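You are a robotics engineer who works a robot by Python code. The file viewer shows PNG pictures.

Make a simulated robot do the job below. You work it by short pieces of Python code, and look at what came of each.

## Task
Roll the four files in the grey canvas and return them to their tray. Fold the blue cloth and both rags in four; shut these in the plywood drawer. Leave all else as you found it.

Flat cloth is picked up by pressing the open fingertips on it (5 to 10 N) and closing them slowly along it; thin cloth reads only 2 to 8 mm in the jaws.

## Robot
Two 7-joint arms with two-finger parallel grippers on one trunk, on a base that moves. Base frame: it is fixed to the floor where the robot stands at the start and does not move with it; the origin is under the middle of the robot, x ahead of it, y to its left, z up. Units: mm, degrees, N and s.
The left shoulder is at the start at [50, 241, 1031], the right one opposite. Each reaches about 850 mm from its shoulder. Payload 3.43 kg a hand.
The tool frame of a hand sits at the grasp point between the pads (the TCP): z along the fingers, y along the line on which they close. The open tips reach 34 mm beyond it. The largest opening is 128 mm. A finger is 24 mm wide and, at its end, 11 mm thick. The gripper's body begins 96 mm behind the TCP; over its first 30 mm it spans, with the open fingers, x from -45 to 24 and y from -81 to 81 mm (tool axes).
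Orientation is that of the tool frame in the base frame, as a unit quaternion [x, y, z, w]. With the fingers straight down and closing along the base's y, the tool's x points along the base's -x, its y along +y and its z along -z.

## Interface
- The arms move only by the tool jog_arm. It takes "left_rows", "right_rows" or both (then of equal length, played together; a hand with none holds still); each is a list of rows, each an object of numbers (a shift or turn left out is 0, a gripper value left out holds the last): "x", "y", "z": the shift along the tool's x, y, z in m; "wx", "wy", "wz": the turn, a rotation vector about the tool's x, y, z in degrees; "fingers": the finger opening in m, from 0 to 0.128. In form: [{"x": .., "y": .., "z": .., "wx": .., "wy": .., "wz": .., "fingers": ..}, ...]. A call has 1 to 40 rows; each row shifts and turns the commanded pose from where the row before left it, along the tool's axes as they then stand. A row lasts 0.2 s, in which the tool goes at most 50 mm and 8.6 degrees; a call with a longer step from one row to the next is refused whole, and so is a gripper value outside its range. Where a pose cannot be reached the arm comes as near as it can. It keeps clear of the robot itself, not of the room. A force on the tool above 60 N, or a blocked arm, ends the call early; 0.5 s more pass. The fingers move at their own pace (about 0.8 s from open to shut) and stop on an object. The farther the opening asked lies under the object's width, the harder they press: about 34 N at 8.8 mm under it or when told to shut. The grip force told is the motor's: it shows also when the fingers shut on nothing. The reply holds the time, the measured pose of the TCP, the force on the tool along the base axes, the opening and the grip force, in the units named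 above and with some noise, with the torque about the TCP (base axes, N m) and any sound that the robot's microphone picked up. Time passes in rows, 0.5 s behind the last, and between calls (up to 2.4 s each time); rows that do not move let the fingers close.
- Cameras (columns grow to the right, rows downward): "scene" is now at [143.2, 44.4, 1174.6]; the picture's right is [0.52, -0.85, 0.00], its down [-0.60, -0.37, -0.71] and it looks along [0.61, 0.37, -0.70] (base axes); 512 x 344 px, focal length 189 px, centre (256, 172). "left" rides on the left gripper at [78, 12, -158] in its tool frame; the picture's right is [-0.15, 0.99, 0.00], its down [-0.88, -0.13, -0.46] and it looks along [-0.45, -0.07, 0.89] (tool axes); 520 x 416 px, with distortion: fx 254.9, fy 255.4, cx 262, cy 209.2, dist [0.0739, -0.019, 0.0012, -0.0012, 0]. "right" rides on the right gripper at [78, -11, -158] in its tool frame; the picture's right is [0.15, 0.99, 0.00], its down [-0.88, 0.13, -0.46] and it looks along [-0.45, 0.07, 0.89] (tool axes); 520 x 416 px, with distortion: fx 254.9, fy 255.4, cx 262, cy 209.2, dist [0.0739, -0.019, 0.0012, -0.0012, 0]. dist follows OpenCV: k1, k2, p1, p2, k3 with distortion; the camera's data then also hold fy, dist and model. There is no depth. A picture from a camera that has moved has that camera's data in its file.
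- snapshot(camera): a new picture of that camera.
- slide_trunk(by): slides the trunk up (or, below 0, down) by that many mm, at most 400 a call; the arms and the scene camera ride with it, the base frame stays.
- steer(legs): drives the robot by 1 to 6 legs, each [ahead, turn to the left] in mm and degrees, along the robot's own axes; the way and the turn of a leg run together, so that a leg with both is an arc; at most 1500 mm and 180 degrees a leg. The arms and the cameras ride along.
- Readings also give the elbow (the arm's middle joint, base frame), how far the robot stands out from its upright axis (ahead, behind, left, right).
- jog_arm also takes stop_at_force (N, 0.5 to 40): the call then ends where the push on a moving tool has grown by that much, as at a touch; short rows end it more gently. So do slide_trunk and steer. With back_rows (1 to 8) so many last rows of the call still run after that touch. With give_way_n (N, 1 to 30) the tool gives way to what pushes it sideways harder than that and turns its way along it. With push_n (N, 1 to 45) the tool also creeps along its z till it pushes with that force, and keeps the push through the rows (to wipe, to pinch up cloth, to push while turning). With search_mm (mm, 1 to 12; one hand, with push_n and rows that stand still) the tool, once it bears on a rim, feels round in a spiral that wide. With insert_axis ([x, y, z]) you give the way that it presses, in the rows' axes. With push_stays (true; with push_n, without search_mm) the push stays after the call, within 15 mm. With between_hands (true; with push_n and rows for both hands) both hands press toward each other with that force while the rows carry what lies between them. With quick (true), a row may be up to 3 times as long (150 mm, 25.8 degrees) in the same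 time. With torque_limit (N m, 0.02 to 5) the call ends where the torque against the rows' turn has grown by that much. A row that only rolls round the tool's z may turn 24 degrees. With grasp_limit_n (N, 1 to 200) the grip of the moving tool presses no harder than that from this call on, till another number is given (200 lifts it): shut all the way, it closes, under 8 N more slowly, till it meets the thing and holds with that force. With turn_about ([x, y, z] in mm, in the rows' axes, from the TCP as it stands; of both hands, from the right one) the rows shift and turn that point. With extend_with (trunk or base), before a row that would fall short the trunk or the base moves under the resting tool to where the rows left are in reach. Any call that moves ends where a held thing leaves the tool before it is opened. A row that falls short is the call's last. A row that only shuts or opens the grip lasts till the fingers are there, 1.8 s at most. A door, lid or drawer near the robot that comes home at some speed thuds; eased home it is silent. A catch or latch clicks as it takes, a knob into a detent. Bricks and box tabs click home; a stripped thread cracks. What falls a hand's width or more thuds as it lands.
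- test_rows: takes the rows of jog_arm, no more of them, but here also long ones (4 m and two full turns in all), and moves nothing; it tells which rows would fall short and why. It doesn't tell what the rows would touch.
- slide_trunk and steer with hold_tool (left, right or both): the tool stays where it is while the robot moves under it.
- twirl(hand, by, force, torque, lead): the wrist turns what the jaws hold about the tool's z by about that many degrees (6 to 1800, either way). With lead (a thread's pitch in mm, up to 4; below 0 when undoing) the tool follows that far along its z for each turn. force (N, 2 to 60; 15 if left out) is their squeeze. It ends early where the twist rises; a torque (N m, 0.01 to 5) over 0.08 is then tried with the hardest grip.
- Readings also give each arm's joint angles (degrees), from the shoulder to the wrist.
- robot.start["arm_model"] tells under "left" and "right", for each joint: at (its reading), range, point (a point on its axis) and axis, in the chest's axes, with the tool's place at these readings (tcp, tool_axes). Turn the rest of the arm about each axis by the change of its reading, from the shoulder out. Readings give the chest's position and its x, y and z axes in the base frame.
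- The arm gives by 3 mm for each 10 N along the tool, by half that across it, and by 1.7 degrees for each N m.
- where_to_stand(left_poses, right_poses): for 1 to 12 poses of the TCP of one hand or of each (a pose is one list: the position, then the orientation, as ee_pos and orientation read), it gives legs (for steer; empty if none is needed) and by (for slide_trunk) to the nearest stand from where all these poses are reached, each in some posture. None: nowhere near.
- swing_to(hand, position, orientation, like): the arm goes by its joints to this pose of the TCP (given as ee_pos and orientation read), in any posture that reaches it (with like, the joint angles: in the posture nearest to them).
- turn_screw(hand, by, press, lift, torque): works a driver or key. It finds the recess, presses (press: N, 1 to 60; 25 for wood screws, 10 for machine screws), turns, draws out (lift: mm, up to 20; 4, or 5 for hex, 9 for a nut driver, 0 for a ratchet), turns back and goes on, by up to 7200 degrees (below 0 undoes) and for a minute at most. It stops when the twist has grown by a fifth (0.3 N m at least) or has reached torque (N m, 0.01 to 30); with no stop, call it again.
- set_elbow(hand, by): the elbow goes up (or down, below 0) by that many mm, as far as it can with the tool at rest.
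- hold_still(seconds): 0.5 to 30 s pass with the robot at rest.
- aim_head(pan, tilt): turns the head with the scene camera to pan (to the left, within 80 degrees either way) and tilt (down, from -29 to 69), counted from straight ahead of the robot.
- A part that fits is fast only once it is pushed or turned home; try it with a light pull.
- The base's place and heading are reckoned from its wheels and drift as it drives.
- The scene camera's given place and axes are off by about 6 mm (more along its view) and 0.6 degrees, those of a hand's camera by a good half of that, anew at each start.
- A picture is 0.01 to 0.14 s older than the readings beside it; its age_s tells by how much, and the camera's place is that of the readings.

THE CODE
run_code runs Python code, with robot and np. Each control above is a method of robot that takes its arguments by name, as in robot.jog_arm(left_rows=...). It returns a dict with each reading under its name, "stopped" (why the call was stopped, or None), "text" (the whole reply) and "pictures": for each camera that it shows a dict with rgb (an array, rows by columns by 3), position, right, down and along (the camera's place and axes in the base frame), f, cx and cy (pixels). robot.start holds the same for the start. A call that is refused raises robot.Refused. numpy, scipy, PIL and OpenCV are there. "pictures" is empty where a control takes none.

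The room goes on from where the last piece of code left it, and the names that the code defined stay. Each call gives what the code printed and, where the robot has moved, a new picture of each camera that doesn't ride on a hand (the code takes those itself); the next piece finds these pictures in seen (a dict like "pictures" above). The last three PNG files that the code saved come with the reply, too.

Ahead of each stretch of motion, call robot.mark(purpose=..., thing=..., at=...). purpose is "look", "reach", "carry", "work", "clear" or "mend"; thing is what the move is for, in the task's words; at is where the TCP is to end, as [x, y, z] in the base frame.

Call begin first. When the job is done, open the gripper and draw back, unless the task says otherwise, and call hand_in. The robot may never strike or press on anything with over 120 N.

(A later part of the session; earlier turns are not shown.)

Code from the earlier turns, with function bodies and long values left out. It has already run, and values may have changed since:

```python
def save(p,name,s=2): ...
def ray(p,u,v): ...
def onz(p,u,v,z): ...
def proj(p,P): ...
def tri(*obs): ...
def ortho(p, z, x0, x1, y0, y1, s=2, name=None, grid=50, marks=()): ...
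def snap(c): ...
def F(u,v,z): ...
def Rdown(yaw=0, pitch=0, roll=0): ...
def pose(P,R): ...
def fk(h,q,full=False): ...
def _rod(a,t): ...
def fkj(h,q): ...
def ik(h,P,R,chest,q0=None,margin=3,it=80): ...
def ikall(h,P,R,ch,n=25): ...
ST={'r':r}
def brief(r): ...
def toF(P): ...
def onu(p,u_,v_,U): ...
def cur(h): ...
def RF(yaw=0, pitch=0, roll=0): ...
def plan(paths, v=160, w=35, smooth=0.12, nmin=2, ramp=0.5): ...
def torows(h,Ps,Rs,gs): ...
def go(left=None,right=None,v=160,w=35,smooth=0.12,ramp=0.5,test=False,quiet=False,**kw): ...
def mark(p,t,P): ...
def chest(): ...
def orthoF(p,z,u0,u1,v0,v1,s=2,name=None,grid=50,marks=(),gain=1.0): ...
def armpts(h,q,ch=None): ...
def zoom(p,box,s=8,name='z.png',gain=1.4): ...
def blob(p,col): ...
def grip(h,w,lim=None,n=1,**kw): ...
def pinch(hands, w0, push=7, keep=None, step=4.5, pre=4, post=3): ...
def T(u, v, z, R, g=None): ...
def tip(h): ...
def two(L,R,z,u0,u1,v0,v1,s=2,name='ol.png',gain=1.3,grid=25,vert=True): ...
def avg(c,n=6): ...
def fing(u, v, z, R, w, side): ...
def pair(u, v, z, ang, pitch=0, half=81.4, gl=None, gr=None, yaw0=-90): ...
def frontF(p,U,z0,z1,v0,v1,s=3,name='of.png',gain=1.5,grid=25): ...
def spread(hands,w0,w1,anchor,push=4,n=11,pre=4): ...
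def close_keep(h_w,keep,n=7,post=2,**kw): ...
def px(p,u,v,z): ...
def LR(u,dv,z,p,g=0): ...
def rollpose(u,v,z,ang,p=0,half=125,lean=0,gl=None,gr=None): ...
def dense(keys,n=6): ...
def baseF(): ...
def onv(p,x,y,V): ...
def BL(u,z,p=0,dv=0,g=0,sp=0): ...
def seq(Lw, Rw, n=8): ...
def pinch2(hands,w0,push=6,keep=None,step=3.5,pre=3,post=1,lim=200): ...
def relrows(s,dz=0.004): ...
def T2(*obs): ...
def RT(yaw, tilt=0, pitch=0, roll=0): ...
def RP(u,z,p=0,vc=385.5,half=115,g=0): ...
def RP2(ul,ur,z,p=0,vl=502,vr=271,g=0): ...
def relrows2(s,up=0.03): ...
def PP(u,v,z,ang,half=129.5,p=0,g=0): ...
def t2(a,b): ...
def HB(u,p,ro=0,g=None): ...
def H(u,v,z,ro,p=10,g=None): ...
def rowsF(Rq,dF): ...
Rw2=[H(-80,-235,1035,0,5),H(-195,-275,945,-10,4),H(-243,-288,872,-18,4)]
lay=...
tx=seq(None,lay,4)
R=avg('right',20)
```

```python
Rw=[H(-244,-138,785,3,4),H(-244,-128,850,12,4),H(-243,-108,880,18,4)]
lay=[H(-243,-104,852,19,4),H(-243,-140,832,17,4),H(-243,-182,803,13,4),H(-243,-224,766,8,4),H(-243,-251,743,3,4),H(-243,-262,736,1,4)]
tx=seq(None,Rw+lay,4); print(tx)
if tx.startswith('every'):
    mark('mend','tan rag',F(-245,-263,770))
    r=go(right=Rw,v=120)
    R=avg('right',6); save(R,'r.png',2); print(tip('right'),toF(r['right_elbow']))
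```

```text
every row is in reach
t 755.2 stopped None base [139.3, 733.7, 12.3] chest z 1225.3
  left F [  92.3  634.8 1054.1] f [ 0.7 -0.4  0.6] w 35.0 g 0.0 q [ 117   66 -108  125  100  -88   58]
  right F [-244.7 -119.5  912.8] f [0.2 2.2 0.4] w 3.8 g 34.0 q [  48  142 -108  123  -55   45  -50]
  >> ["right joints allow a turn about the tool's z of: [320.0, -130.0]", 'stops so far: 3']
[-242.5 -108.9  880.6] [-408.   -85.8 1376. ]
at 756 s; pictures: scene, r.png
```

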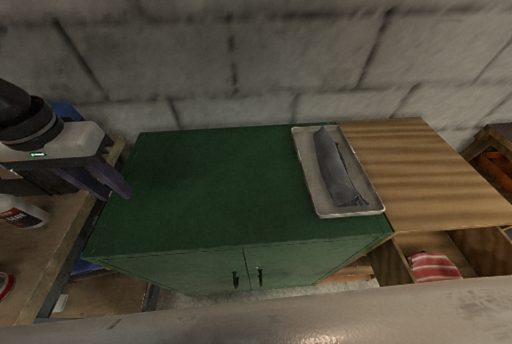

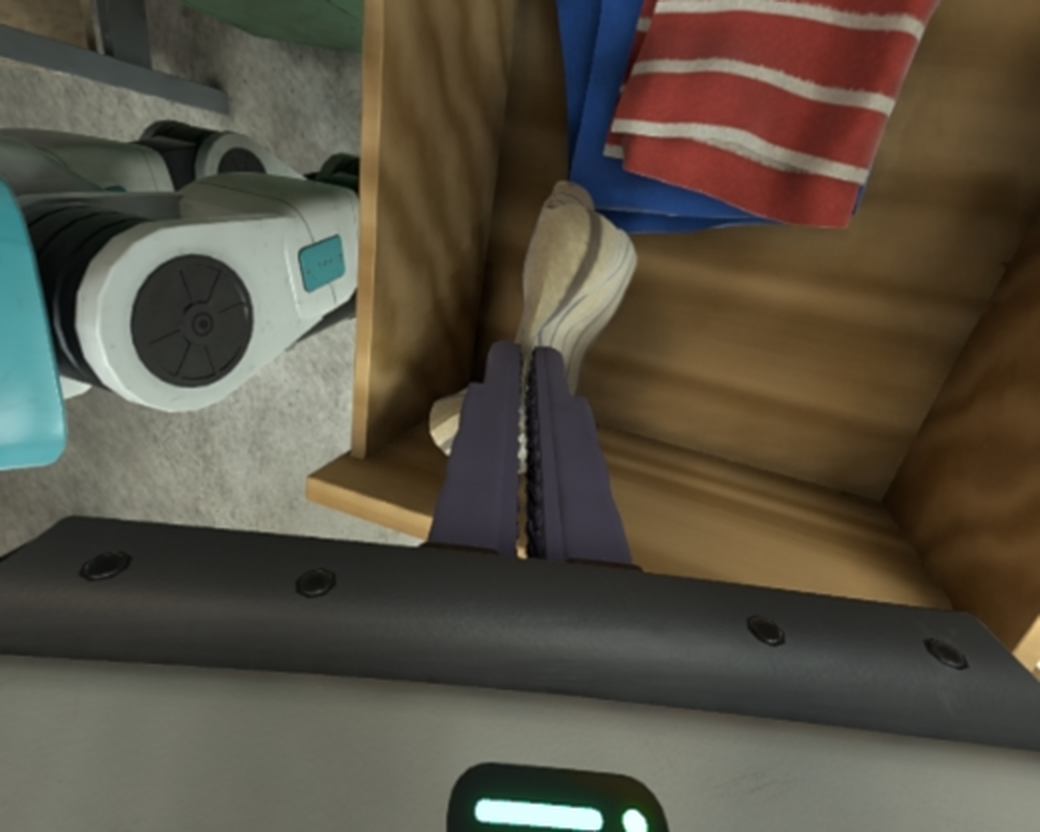

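```python
lay=[H(-243,-100,852,19,4),H(-243,-108,833,18,4),H(-243,-148,817,16,4),H(-243,-190,793,12,4),H(-243,-228,762,7,4),H(-243,-252,742,3,4),H(-243,-262,736,1,4)]
tx=seq(None,lay,4); print(tx)
if tx.startswith('every'):
    r=go(right=lay,v=85,smooth=0.08)
    R=avg('right',8); save(R,'r.png',2); orthoF(R,722,-340,-90,-330,-10,s=3,name='ol.png',grid=25,gain=1.6); print(tip('right'),toF(r['right_elbow']))
```

```text
every row is in reach
t 759.8 stopped None base [139.3, 733.7, 12.3] chest z 1225.4
  left F [  92.3  634.9 1054.1] f [ 0.8 -0.4  0.6] w 35.0 g 0.0 q [ 117   66 -108  125  100  -88   58]
  right F [-246.1 -262.7  768.9] f [-1.9  1.3  0.3] w 3.8 g 34.4 q [  61  117 -131   94  -58   22  -52]
  >> ["right joints allow a turn about the tool's z of: [310.0, -130.0]", 'stops so far: 3']
[-243.8 -262.2  735. ] [-344.1 -164.8 1275. ]
at 760 s; pictures: scene, r.png, ol.png
```

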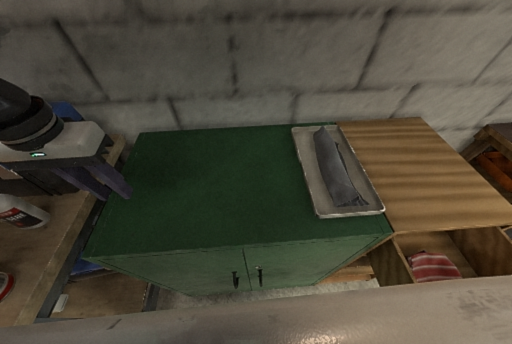

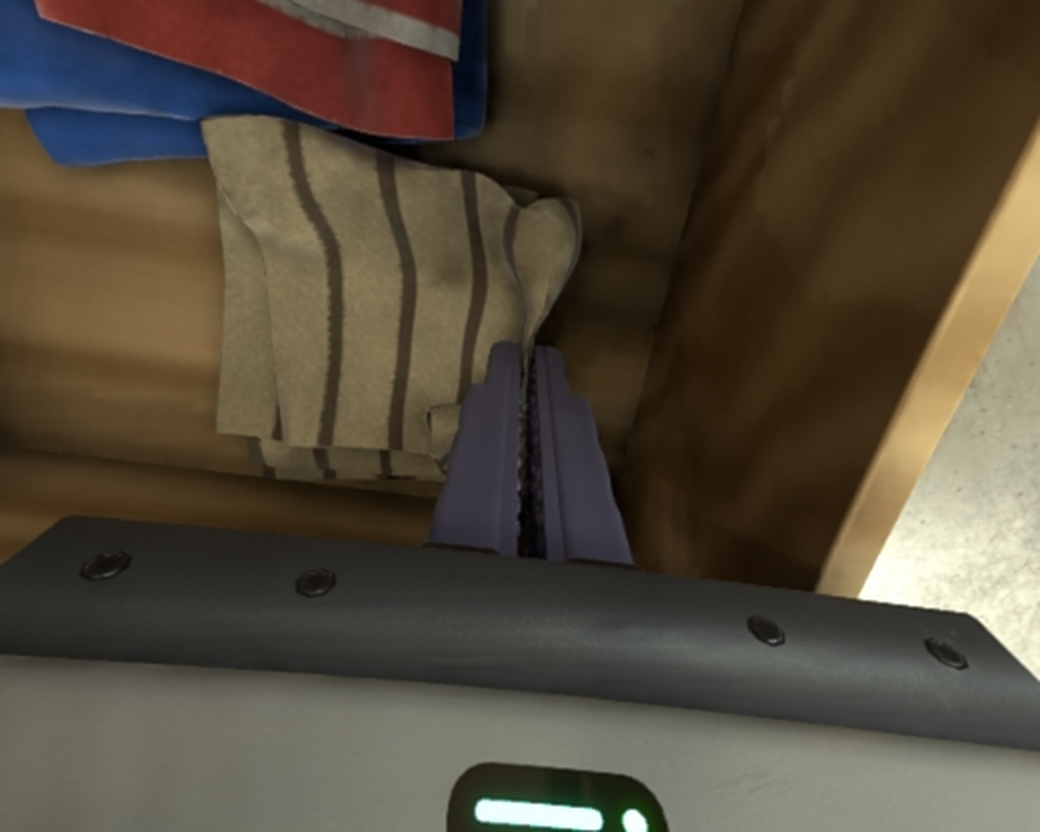

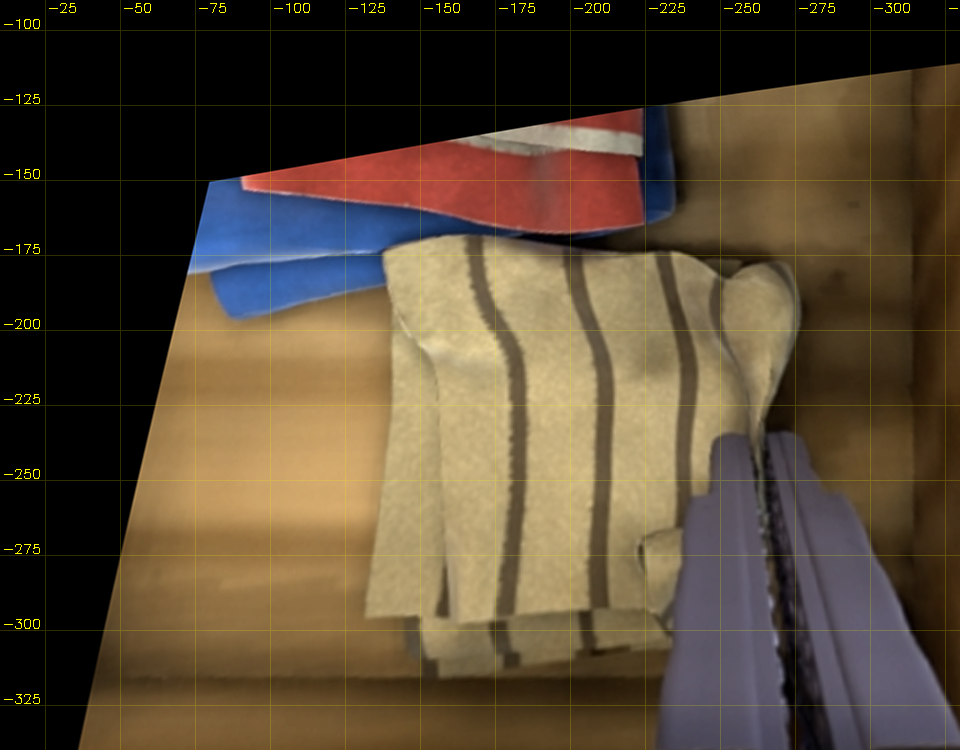

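```python
mark('clear','tan rag',F(-246,-240,900))
r=robot.jog_arm(right_rows=[{'y':0.002,'fingers':0.012},{'y':0.003,'fingers':0.021},{'y':0.004,'fingers':0.024},{'y':0.002,'z':-0.004},{'z':-0.012},{'z':-0.022}],grasp_limit_n=200); ST['r']=r
r=go(right=[H(-242,-255,820,2,4,28),H(-232,-215,885,4,4,30)],v=140)
R=avg('right',10); RB=R; save(R,'r.png',2); orthoF(R,722,-340,-60,-330,-10,s=3,name='ol.png',grid=25,gain=1.6); print(tip('right'),toF(r['right_elbow']))
```

```text
t 763.7 stopped None base [139.3, 733.7, 12.3] chest z 1225.4
  left F [  92.3  634.9 1054.1] f [ 0.5 -0.3  0.4] w 35.0 g 0.1 q [ 117   66 -108  125  100  -88   58]
  right F [-234.1 -217.2  919.1] f [0.1 2.2 0.5] w 30.8 g 0.0 q [  46  140 -103  115  -60   40  -45]
  >> ["right joints allow a turn about the tool's z of: [320.0, -130.0]", 'stops so far: 3']
[-231.8 -214.9  885.2] [-393.4  -94.  1380. ]
at 764 s; pictures: scene, r.png, ol.png
```

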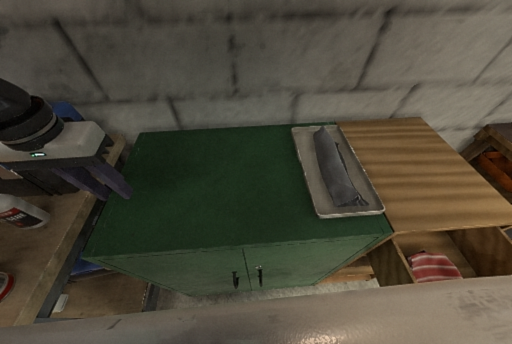

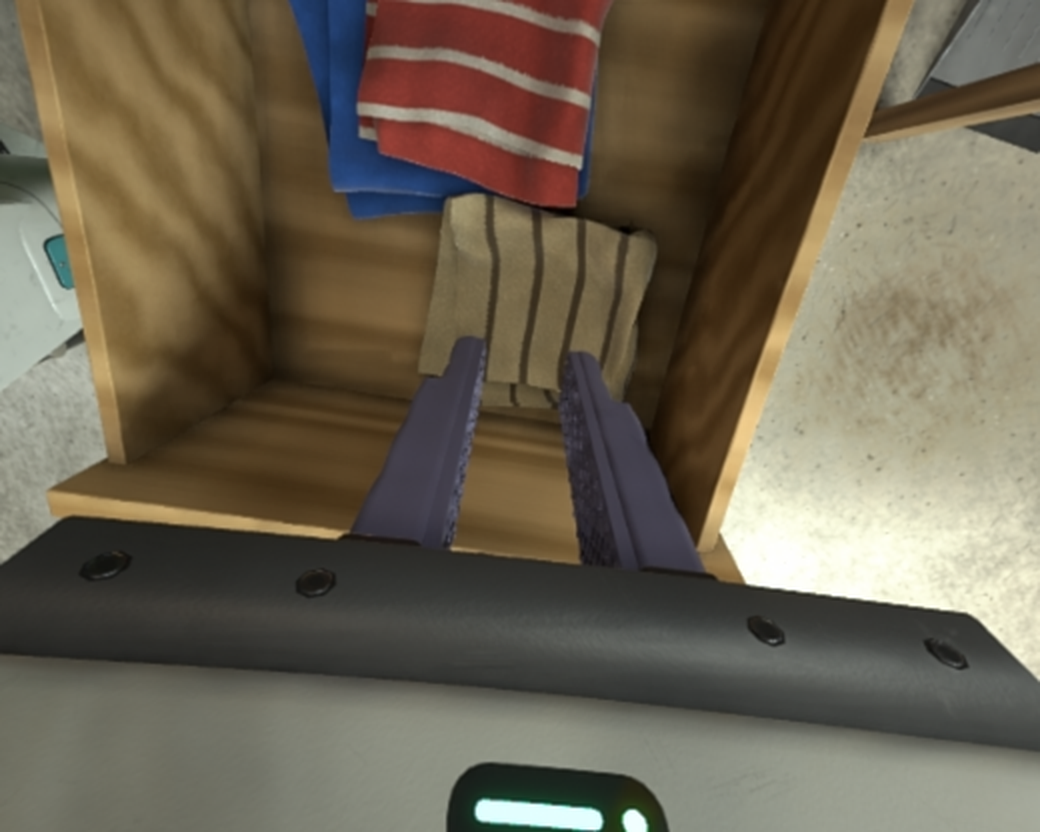

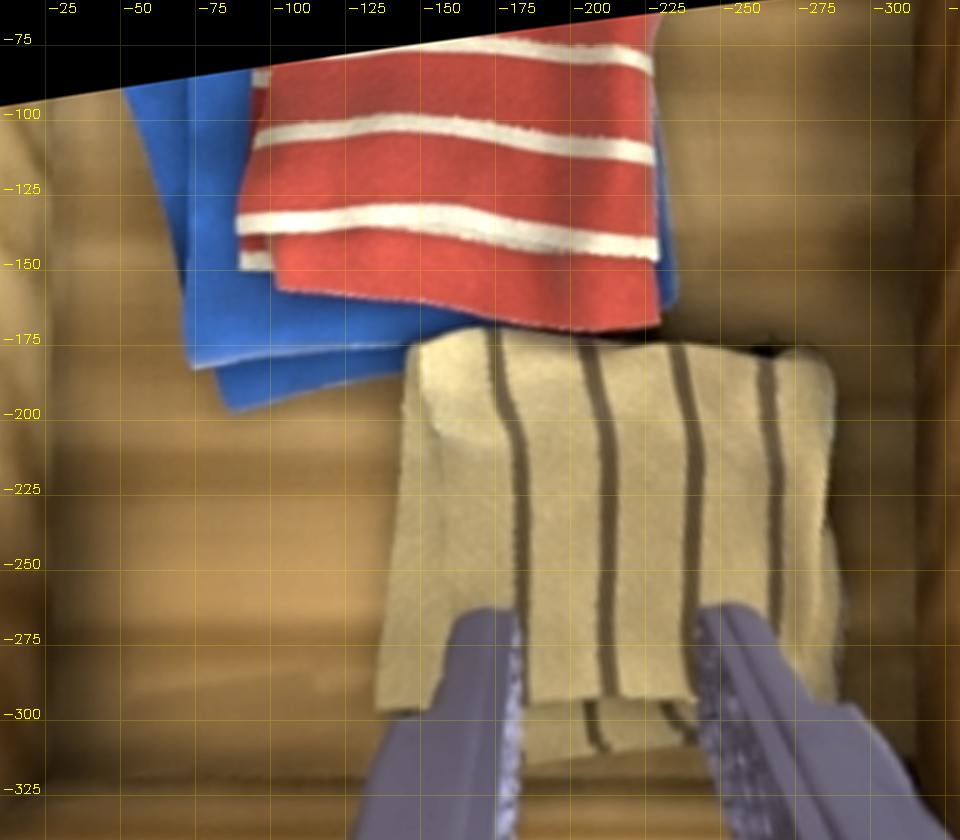

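```python
for p0,ro in ((2,0),(0,4),(-3,0),(-5,0)):
    Rw=[H(-300,-205,908,ro,0,30),H(-385,-190,905,ro,-4,32),H(-412,-175,850,ro,p0,36),H(-410,-168,782,ro,p0,40)]
    push=[H(-395,-168,782,ro,p0,40),H(-250,-168,782,ro,5,40),H(-90,-168.5,782,ro,8,40),H(-60,-168.5,782,ro,8,40)]
    print(p0,ro,seq(None,Rw+push,5)[:200])
print(np.round(onu(RB,50/2,490/2,-320),0),np.round(onu(RB,52/2,512/2,-339),0))
```

```text
2 0 every row is in reach
0 4 every row is in reach
-3 0 every row is in reach
-5 0 every row is in reach
[-320.  -14.  887.] [-339.   -3.  878.]
at 764 s; pictures: scene
```

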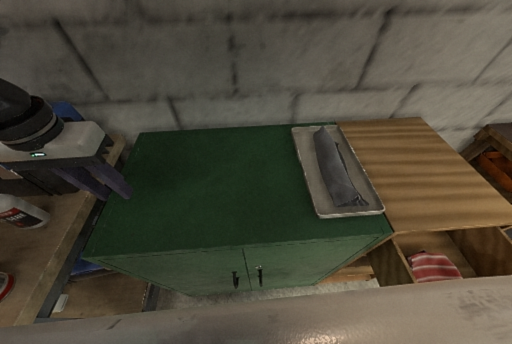

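```python
Rw=[H(-285,-205,916,0,0,30),H(-385,-190,914,0,-3,32),H(-414,-175,855,0,2,36),H(-408,-168,783,0,2,40)]
mark('reach','plywood drawer: handle',F(-409,-168,816))
r=go(right=Rw,v=150)
R=avg('right',5); save(R,'r1.png',2); print(tip('right'), [px(R,x,y,802) for x,y in ((520,300),(520,340))])
```

```text
t 766.8 stopped None base [139.3, 733.7, 12.3] chest z 1225.0
  left F [  92.3  634.9 1054.1] f [-1.1 -1.3  0.9] w 35.0 g 0.0 q [ 117   66 -108  125  100  -88   58]
  right F [-408.9 -168.2  815.7] f [-0.7  1.7  0.2] w 39.9 g 0.0 q [  52  136 -145  109  -26   10 -101]
  >> ["right joints allow a turn about the tool's z of: [360.0, -110.0]", 'stops so far: 3']
[-407.6 -168.   781.7] [array([-373.8, -161.8,  802. ]), array([-387.6, -163.8,  802. ])]
at 767 s; pictures: scene, r1.png
```

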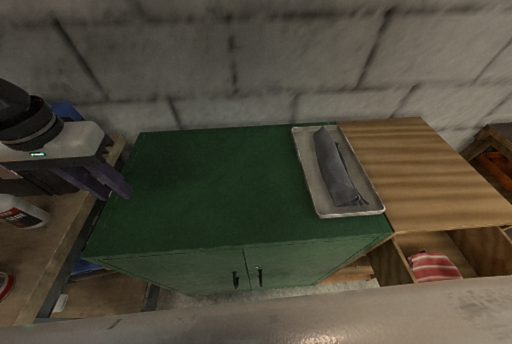

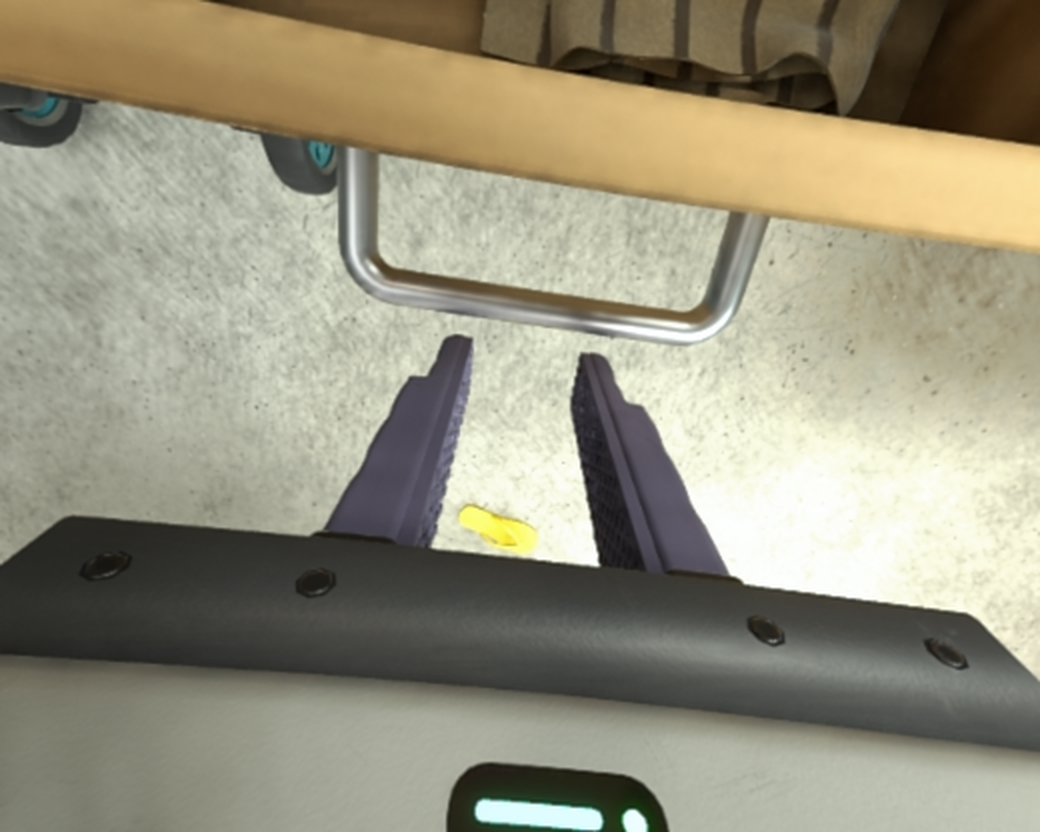

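```python
push=[H(-385,-168,782,0,2,40),H(-250,-168.3,782,0,5,40),H(-88,-169,782,0,8,40)]
tx=seq(None,push,8); print(tx)
if tx.startswith('every'):
    mark('work','plywood drawer: push shut',F(-70,-169,816))
    r=go(right=push,v=90,ramp=1.0)
    print(tip('right'))
    if not r['stopped']:
        r=go(right=[H(-52,-169,782,0,8,40)],v=18,ramp=0.3,stop_at_force=16)
    R=avg('right',6); save(R,'r1.png',2); print(tip('right'))
```

```text
every row is in reach
t 771.6 stopped None base [139.3, 733.7, 12.3] chest z 1225.0
  left F [  91.6  634.7 1054.6] f [-0.4 -1.8 -0.1] w 35.0 g 0.0 q [ 117   66 -108  125  100  -88   58]
  right F [-102.7 -168.   815.1] f [-16.5  -3.8  -0.7] w 39.9 g 0.4 q [-21 119 -58 117   0  -2 -74]
  >> ["right joints allow a turn about the tool's z of: [340.0, -190.0]", 'stops so far: 3']
  ! right off by [-9.9 -1.1 -0.6]
[ -98.6 -167.8  781.3]
t 775.2 stopped stopped in row 15 (right hand): the force on the tool changed by as much as was asked; the commanded pose now lies on the row's line, as far along as the tool got base [139.6, 733.8, 12.3] chest z 1225.0
  left F [  91.9  635.  1054.3] f [-0.6 -1.5 -0.4] w 35.0 g 0.0 q [ 117   66 -108  125  100  -88   58]
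  right F [ -68.1 -167.   814.3] f [-3.2  0.7  1.2] w 39.9 g 0.1 q [-31 121 -48 115   3  -1 -71]
  >> ["right joints allow a turn about the tool's z of: [330.0, -200.0]", 'heard: thud', 'stops so far: 3', "stopped in row 15 (right hand): the force on the tool changed by as much as was asked; the commanded pose now lies on the row's line, as far along as the tool got"]
  ! right off by [-11.5  -0.4  -1.4]
[ -63.8 -166.9  780.6]
at 775 s; pictures: scene, r1.png
```

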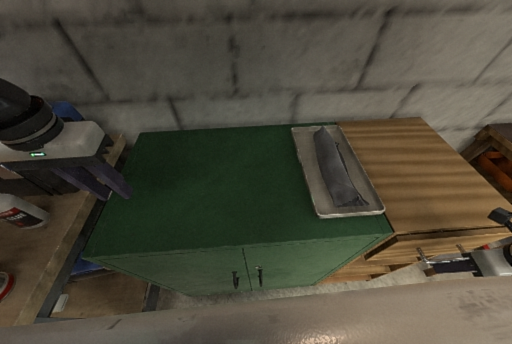

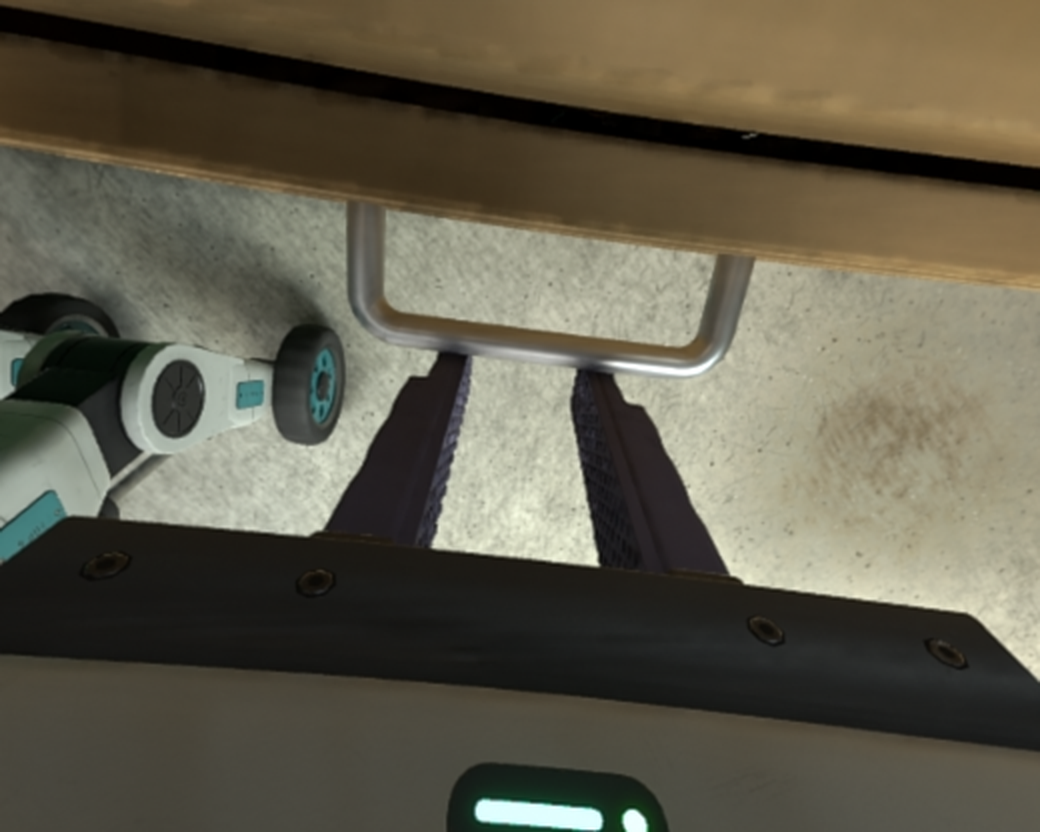

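```python
Rc_=R
print('bar now',[px(R,x,y,802) for x,y in ((440,335),(540,347),(640,357))],'front edge',[px(R,x,y,882) for x,y in ((200,170),(800,262))])
Rw=[H(-95,-168,790,0,8,42),H(-120,-185,870,2,8,48),H(-110,-215,960,4,6,55)]
tx=seq(None,Rw,4); print(tx)
mark('clear','plywood drawer',F(-114,-217,994))
r=go(right=Rw,v=130)
R=avg('right',8); S=avg('scene',12); save(R,'r.png',2); save(S,'s.png',2)
zoom(S,(280,115,400,230),8,'z.png',1.8)
print(tip('right'),tip('left'))
```

```text
bar now [array([ -47.7, -134.9,  802. ]), array([ -47.4, -170.3,  802. ]), array([ -46.5, -206.4,  802. ])] front edge [array([  -8.6, -103.2,  882. ]), array([  -9.3, -209.6,  882. ])]
every row is in reach
t 778.3 stopped None base [139.3, 733.7, 12.3] chest z 1225.1
  left F [  92.6  635.1 1053.8] f [-1.7 -1.9 -1. ] w 35.0 g 0.1 q [ 117   66 -108  125  100  -88   58]
  right F [-112.7 -217.8  993.9] f [ 1.1 -0.4  0.3] w 54.9 g 0.0 q [ -2 146 -73 114  -1  34 -75]
  >> ["right joints allow a turn about the tool's z of: [250.0, -140.0]", 'stops so far: 3']
[-109.  -215.7  960.2] [  95.   635.1 1019.9]
at 778 s; pictures: scene, r.png, s.png, z.png
```

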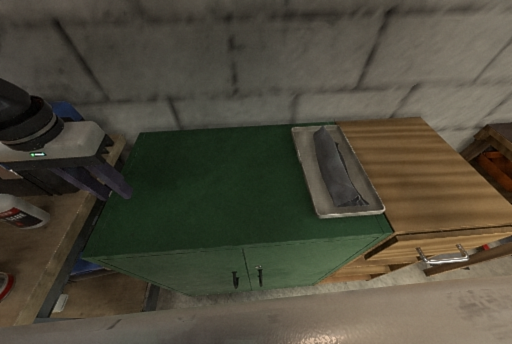

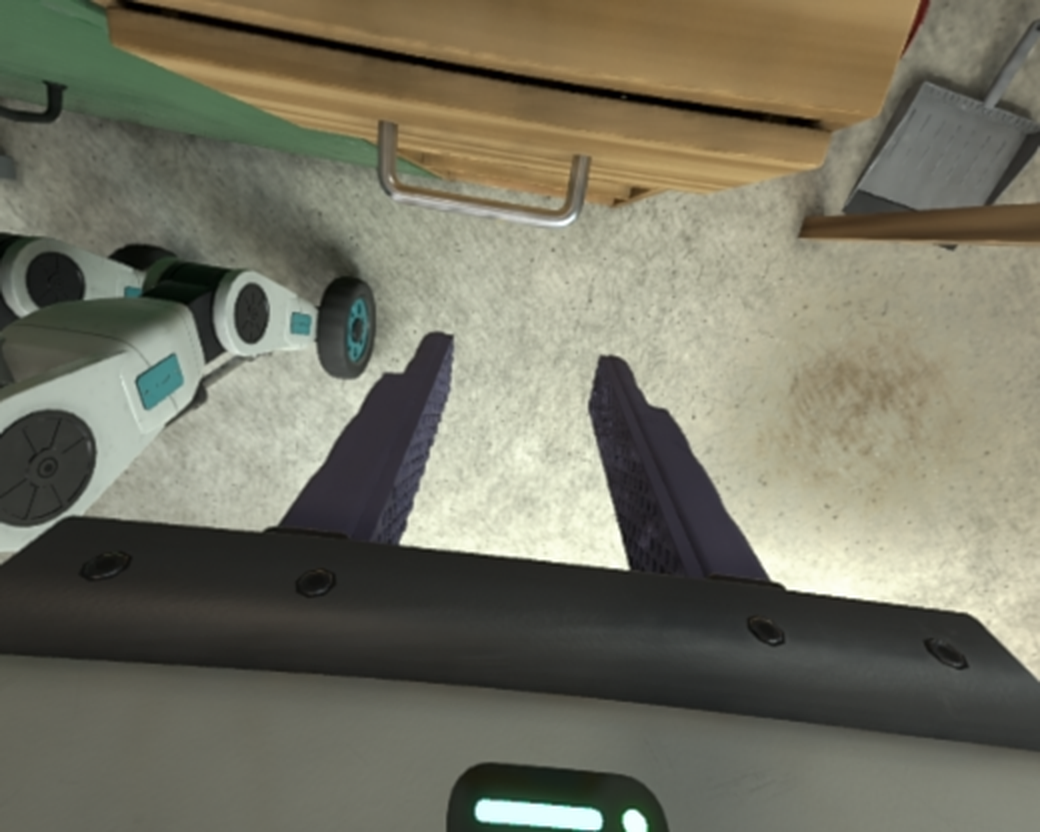

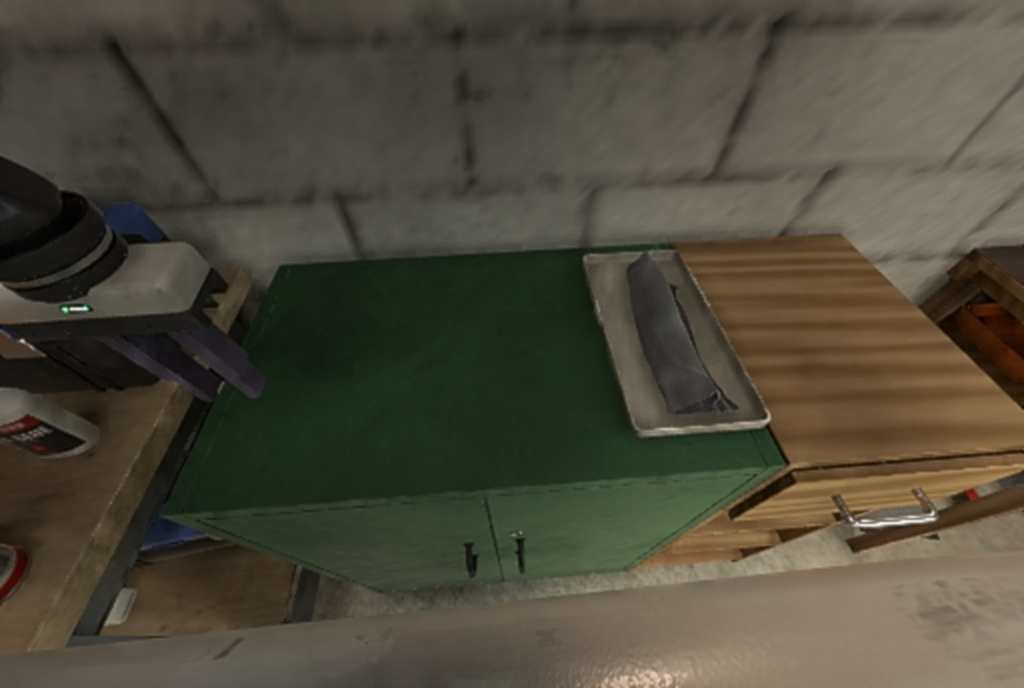

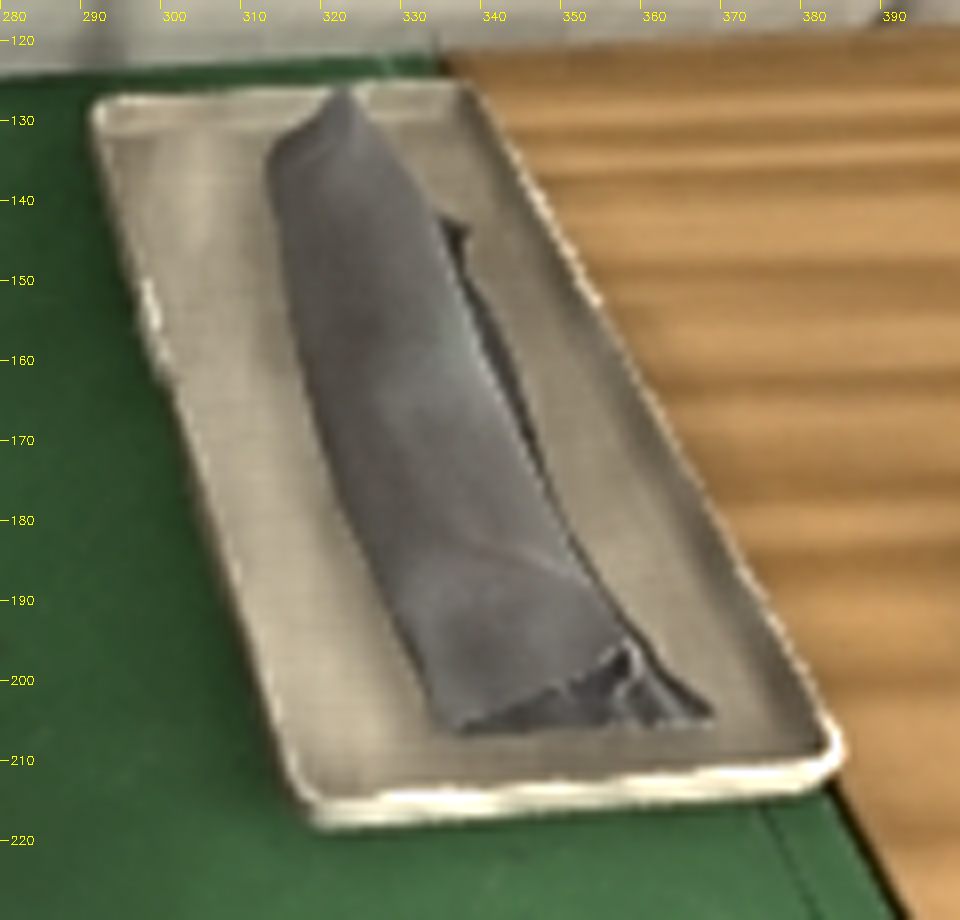

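```python
print('bar',[px(R,x,y,802) for x,y in ((420,200),(480,208),(540,216))])
print('front top edge',[px(R,x,y,882) for x,y in ((110,42),(822,167))],'top board edge',[px(R,x,y,900) for x,y in ((880,113),)])
print(ST['r']['text'])
```

```text
bar [array([ -49.7, -131.3,  802. ]), array([ -48.2, -170.2,  802. ]), array([ -47. , -209.3,  802. ])]
front top edge [array([ -9. ,  -7.8, 882. ]), array([  -9.4, -338.2,  882. ])] top board edge [array([   9.9, -346. ,  900. ])]
time: 778.3
left_ee_pos: [451.8, 1079.2, 1053.8]
left_orientation: [-0.105, 0.994, 0.004, 0.036]
left_wrist_force: [-1.7, -1.9, -1.0]
left_torque: [0.3, -0.24, -0.06]
left_gripper_width: 35.0
left_grip_force: 0.1
left_joint angles: [117.0, 65.5, -107.5, 125.1, 99.7, -87.5, 57.6]
left_elbow: [211.0, 1276.0, 1286.0]
right_ee_pos: [428.3, 202.3, 993.9]
right_orientation: [0.992, 0.105, 0.052, -0.037]
right_wrist_force: [1.1, -0.4, 0.3]
right_torque: [-0.11, 0.29, 0.03]
right_gripper_width: 54.9
right_grip_force: 0.0
right_joint angles: [-1.9, 145.6, -73.0, 114.4, -1.1, 33.8, -74.6]
right_elbow: [298.0, 325.0, 1470.0]
right joints allow a turn about the tool's z of: [250.0, -140.0]
trunk travel left (down, up): [-396.0, 5.0]
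robot x, y, heading: [139.3, 733.7, 12.3]
stands out: [410.0, 280.0, 580.0, 650.0]
chest position: [143.1, 733.1, 1225.1]
chest axes: [[0.9767, 0.2146, 0.0], [-0.2146, 0.9767, 0.0], [0.0, 0.0, 1.0]]
head pan, tilt: [-5.0, 51.9]
stops so far: 3
at 778 s; pictures: none, as the robot has not moved
```

Request:
hand_in()

```text
Handed in.
```

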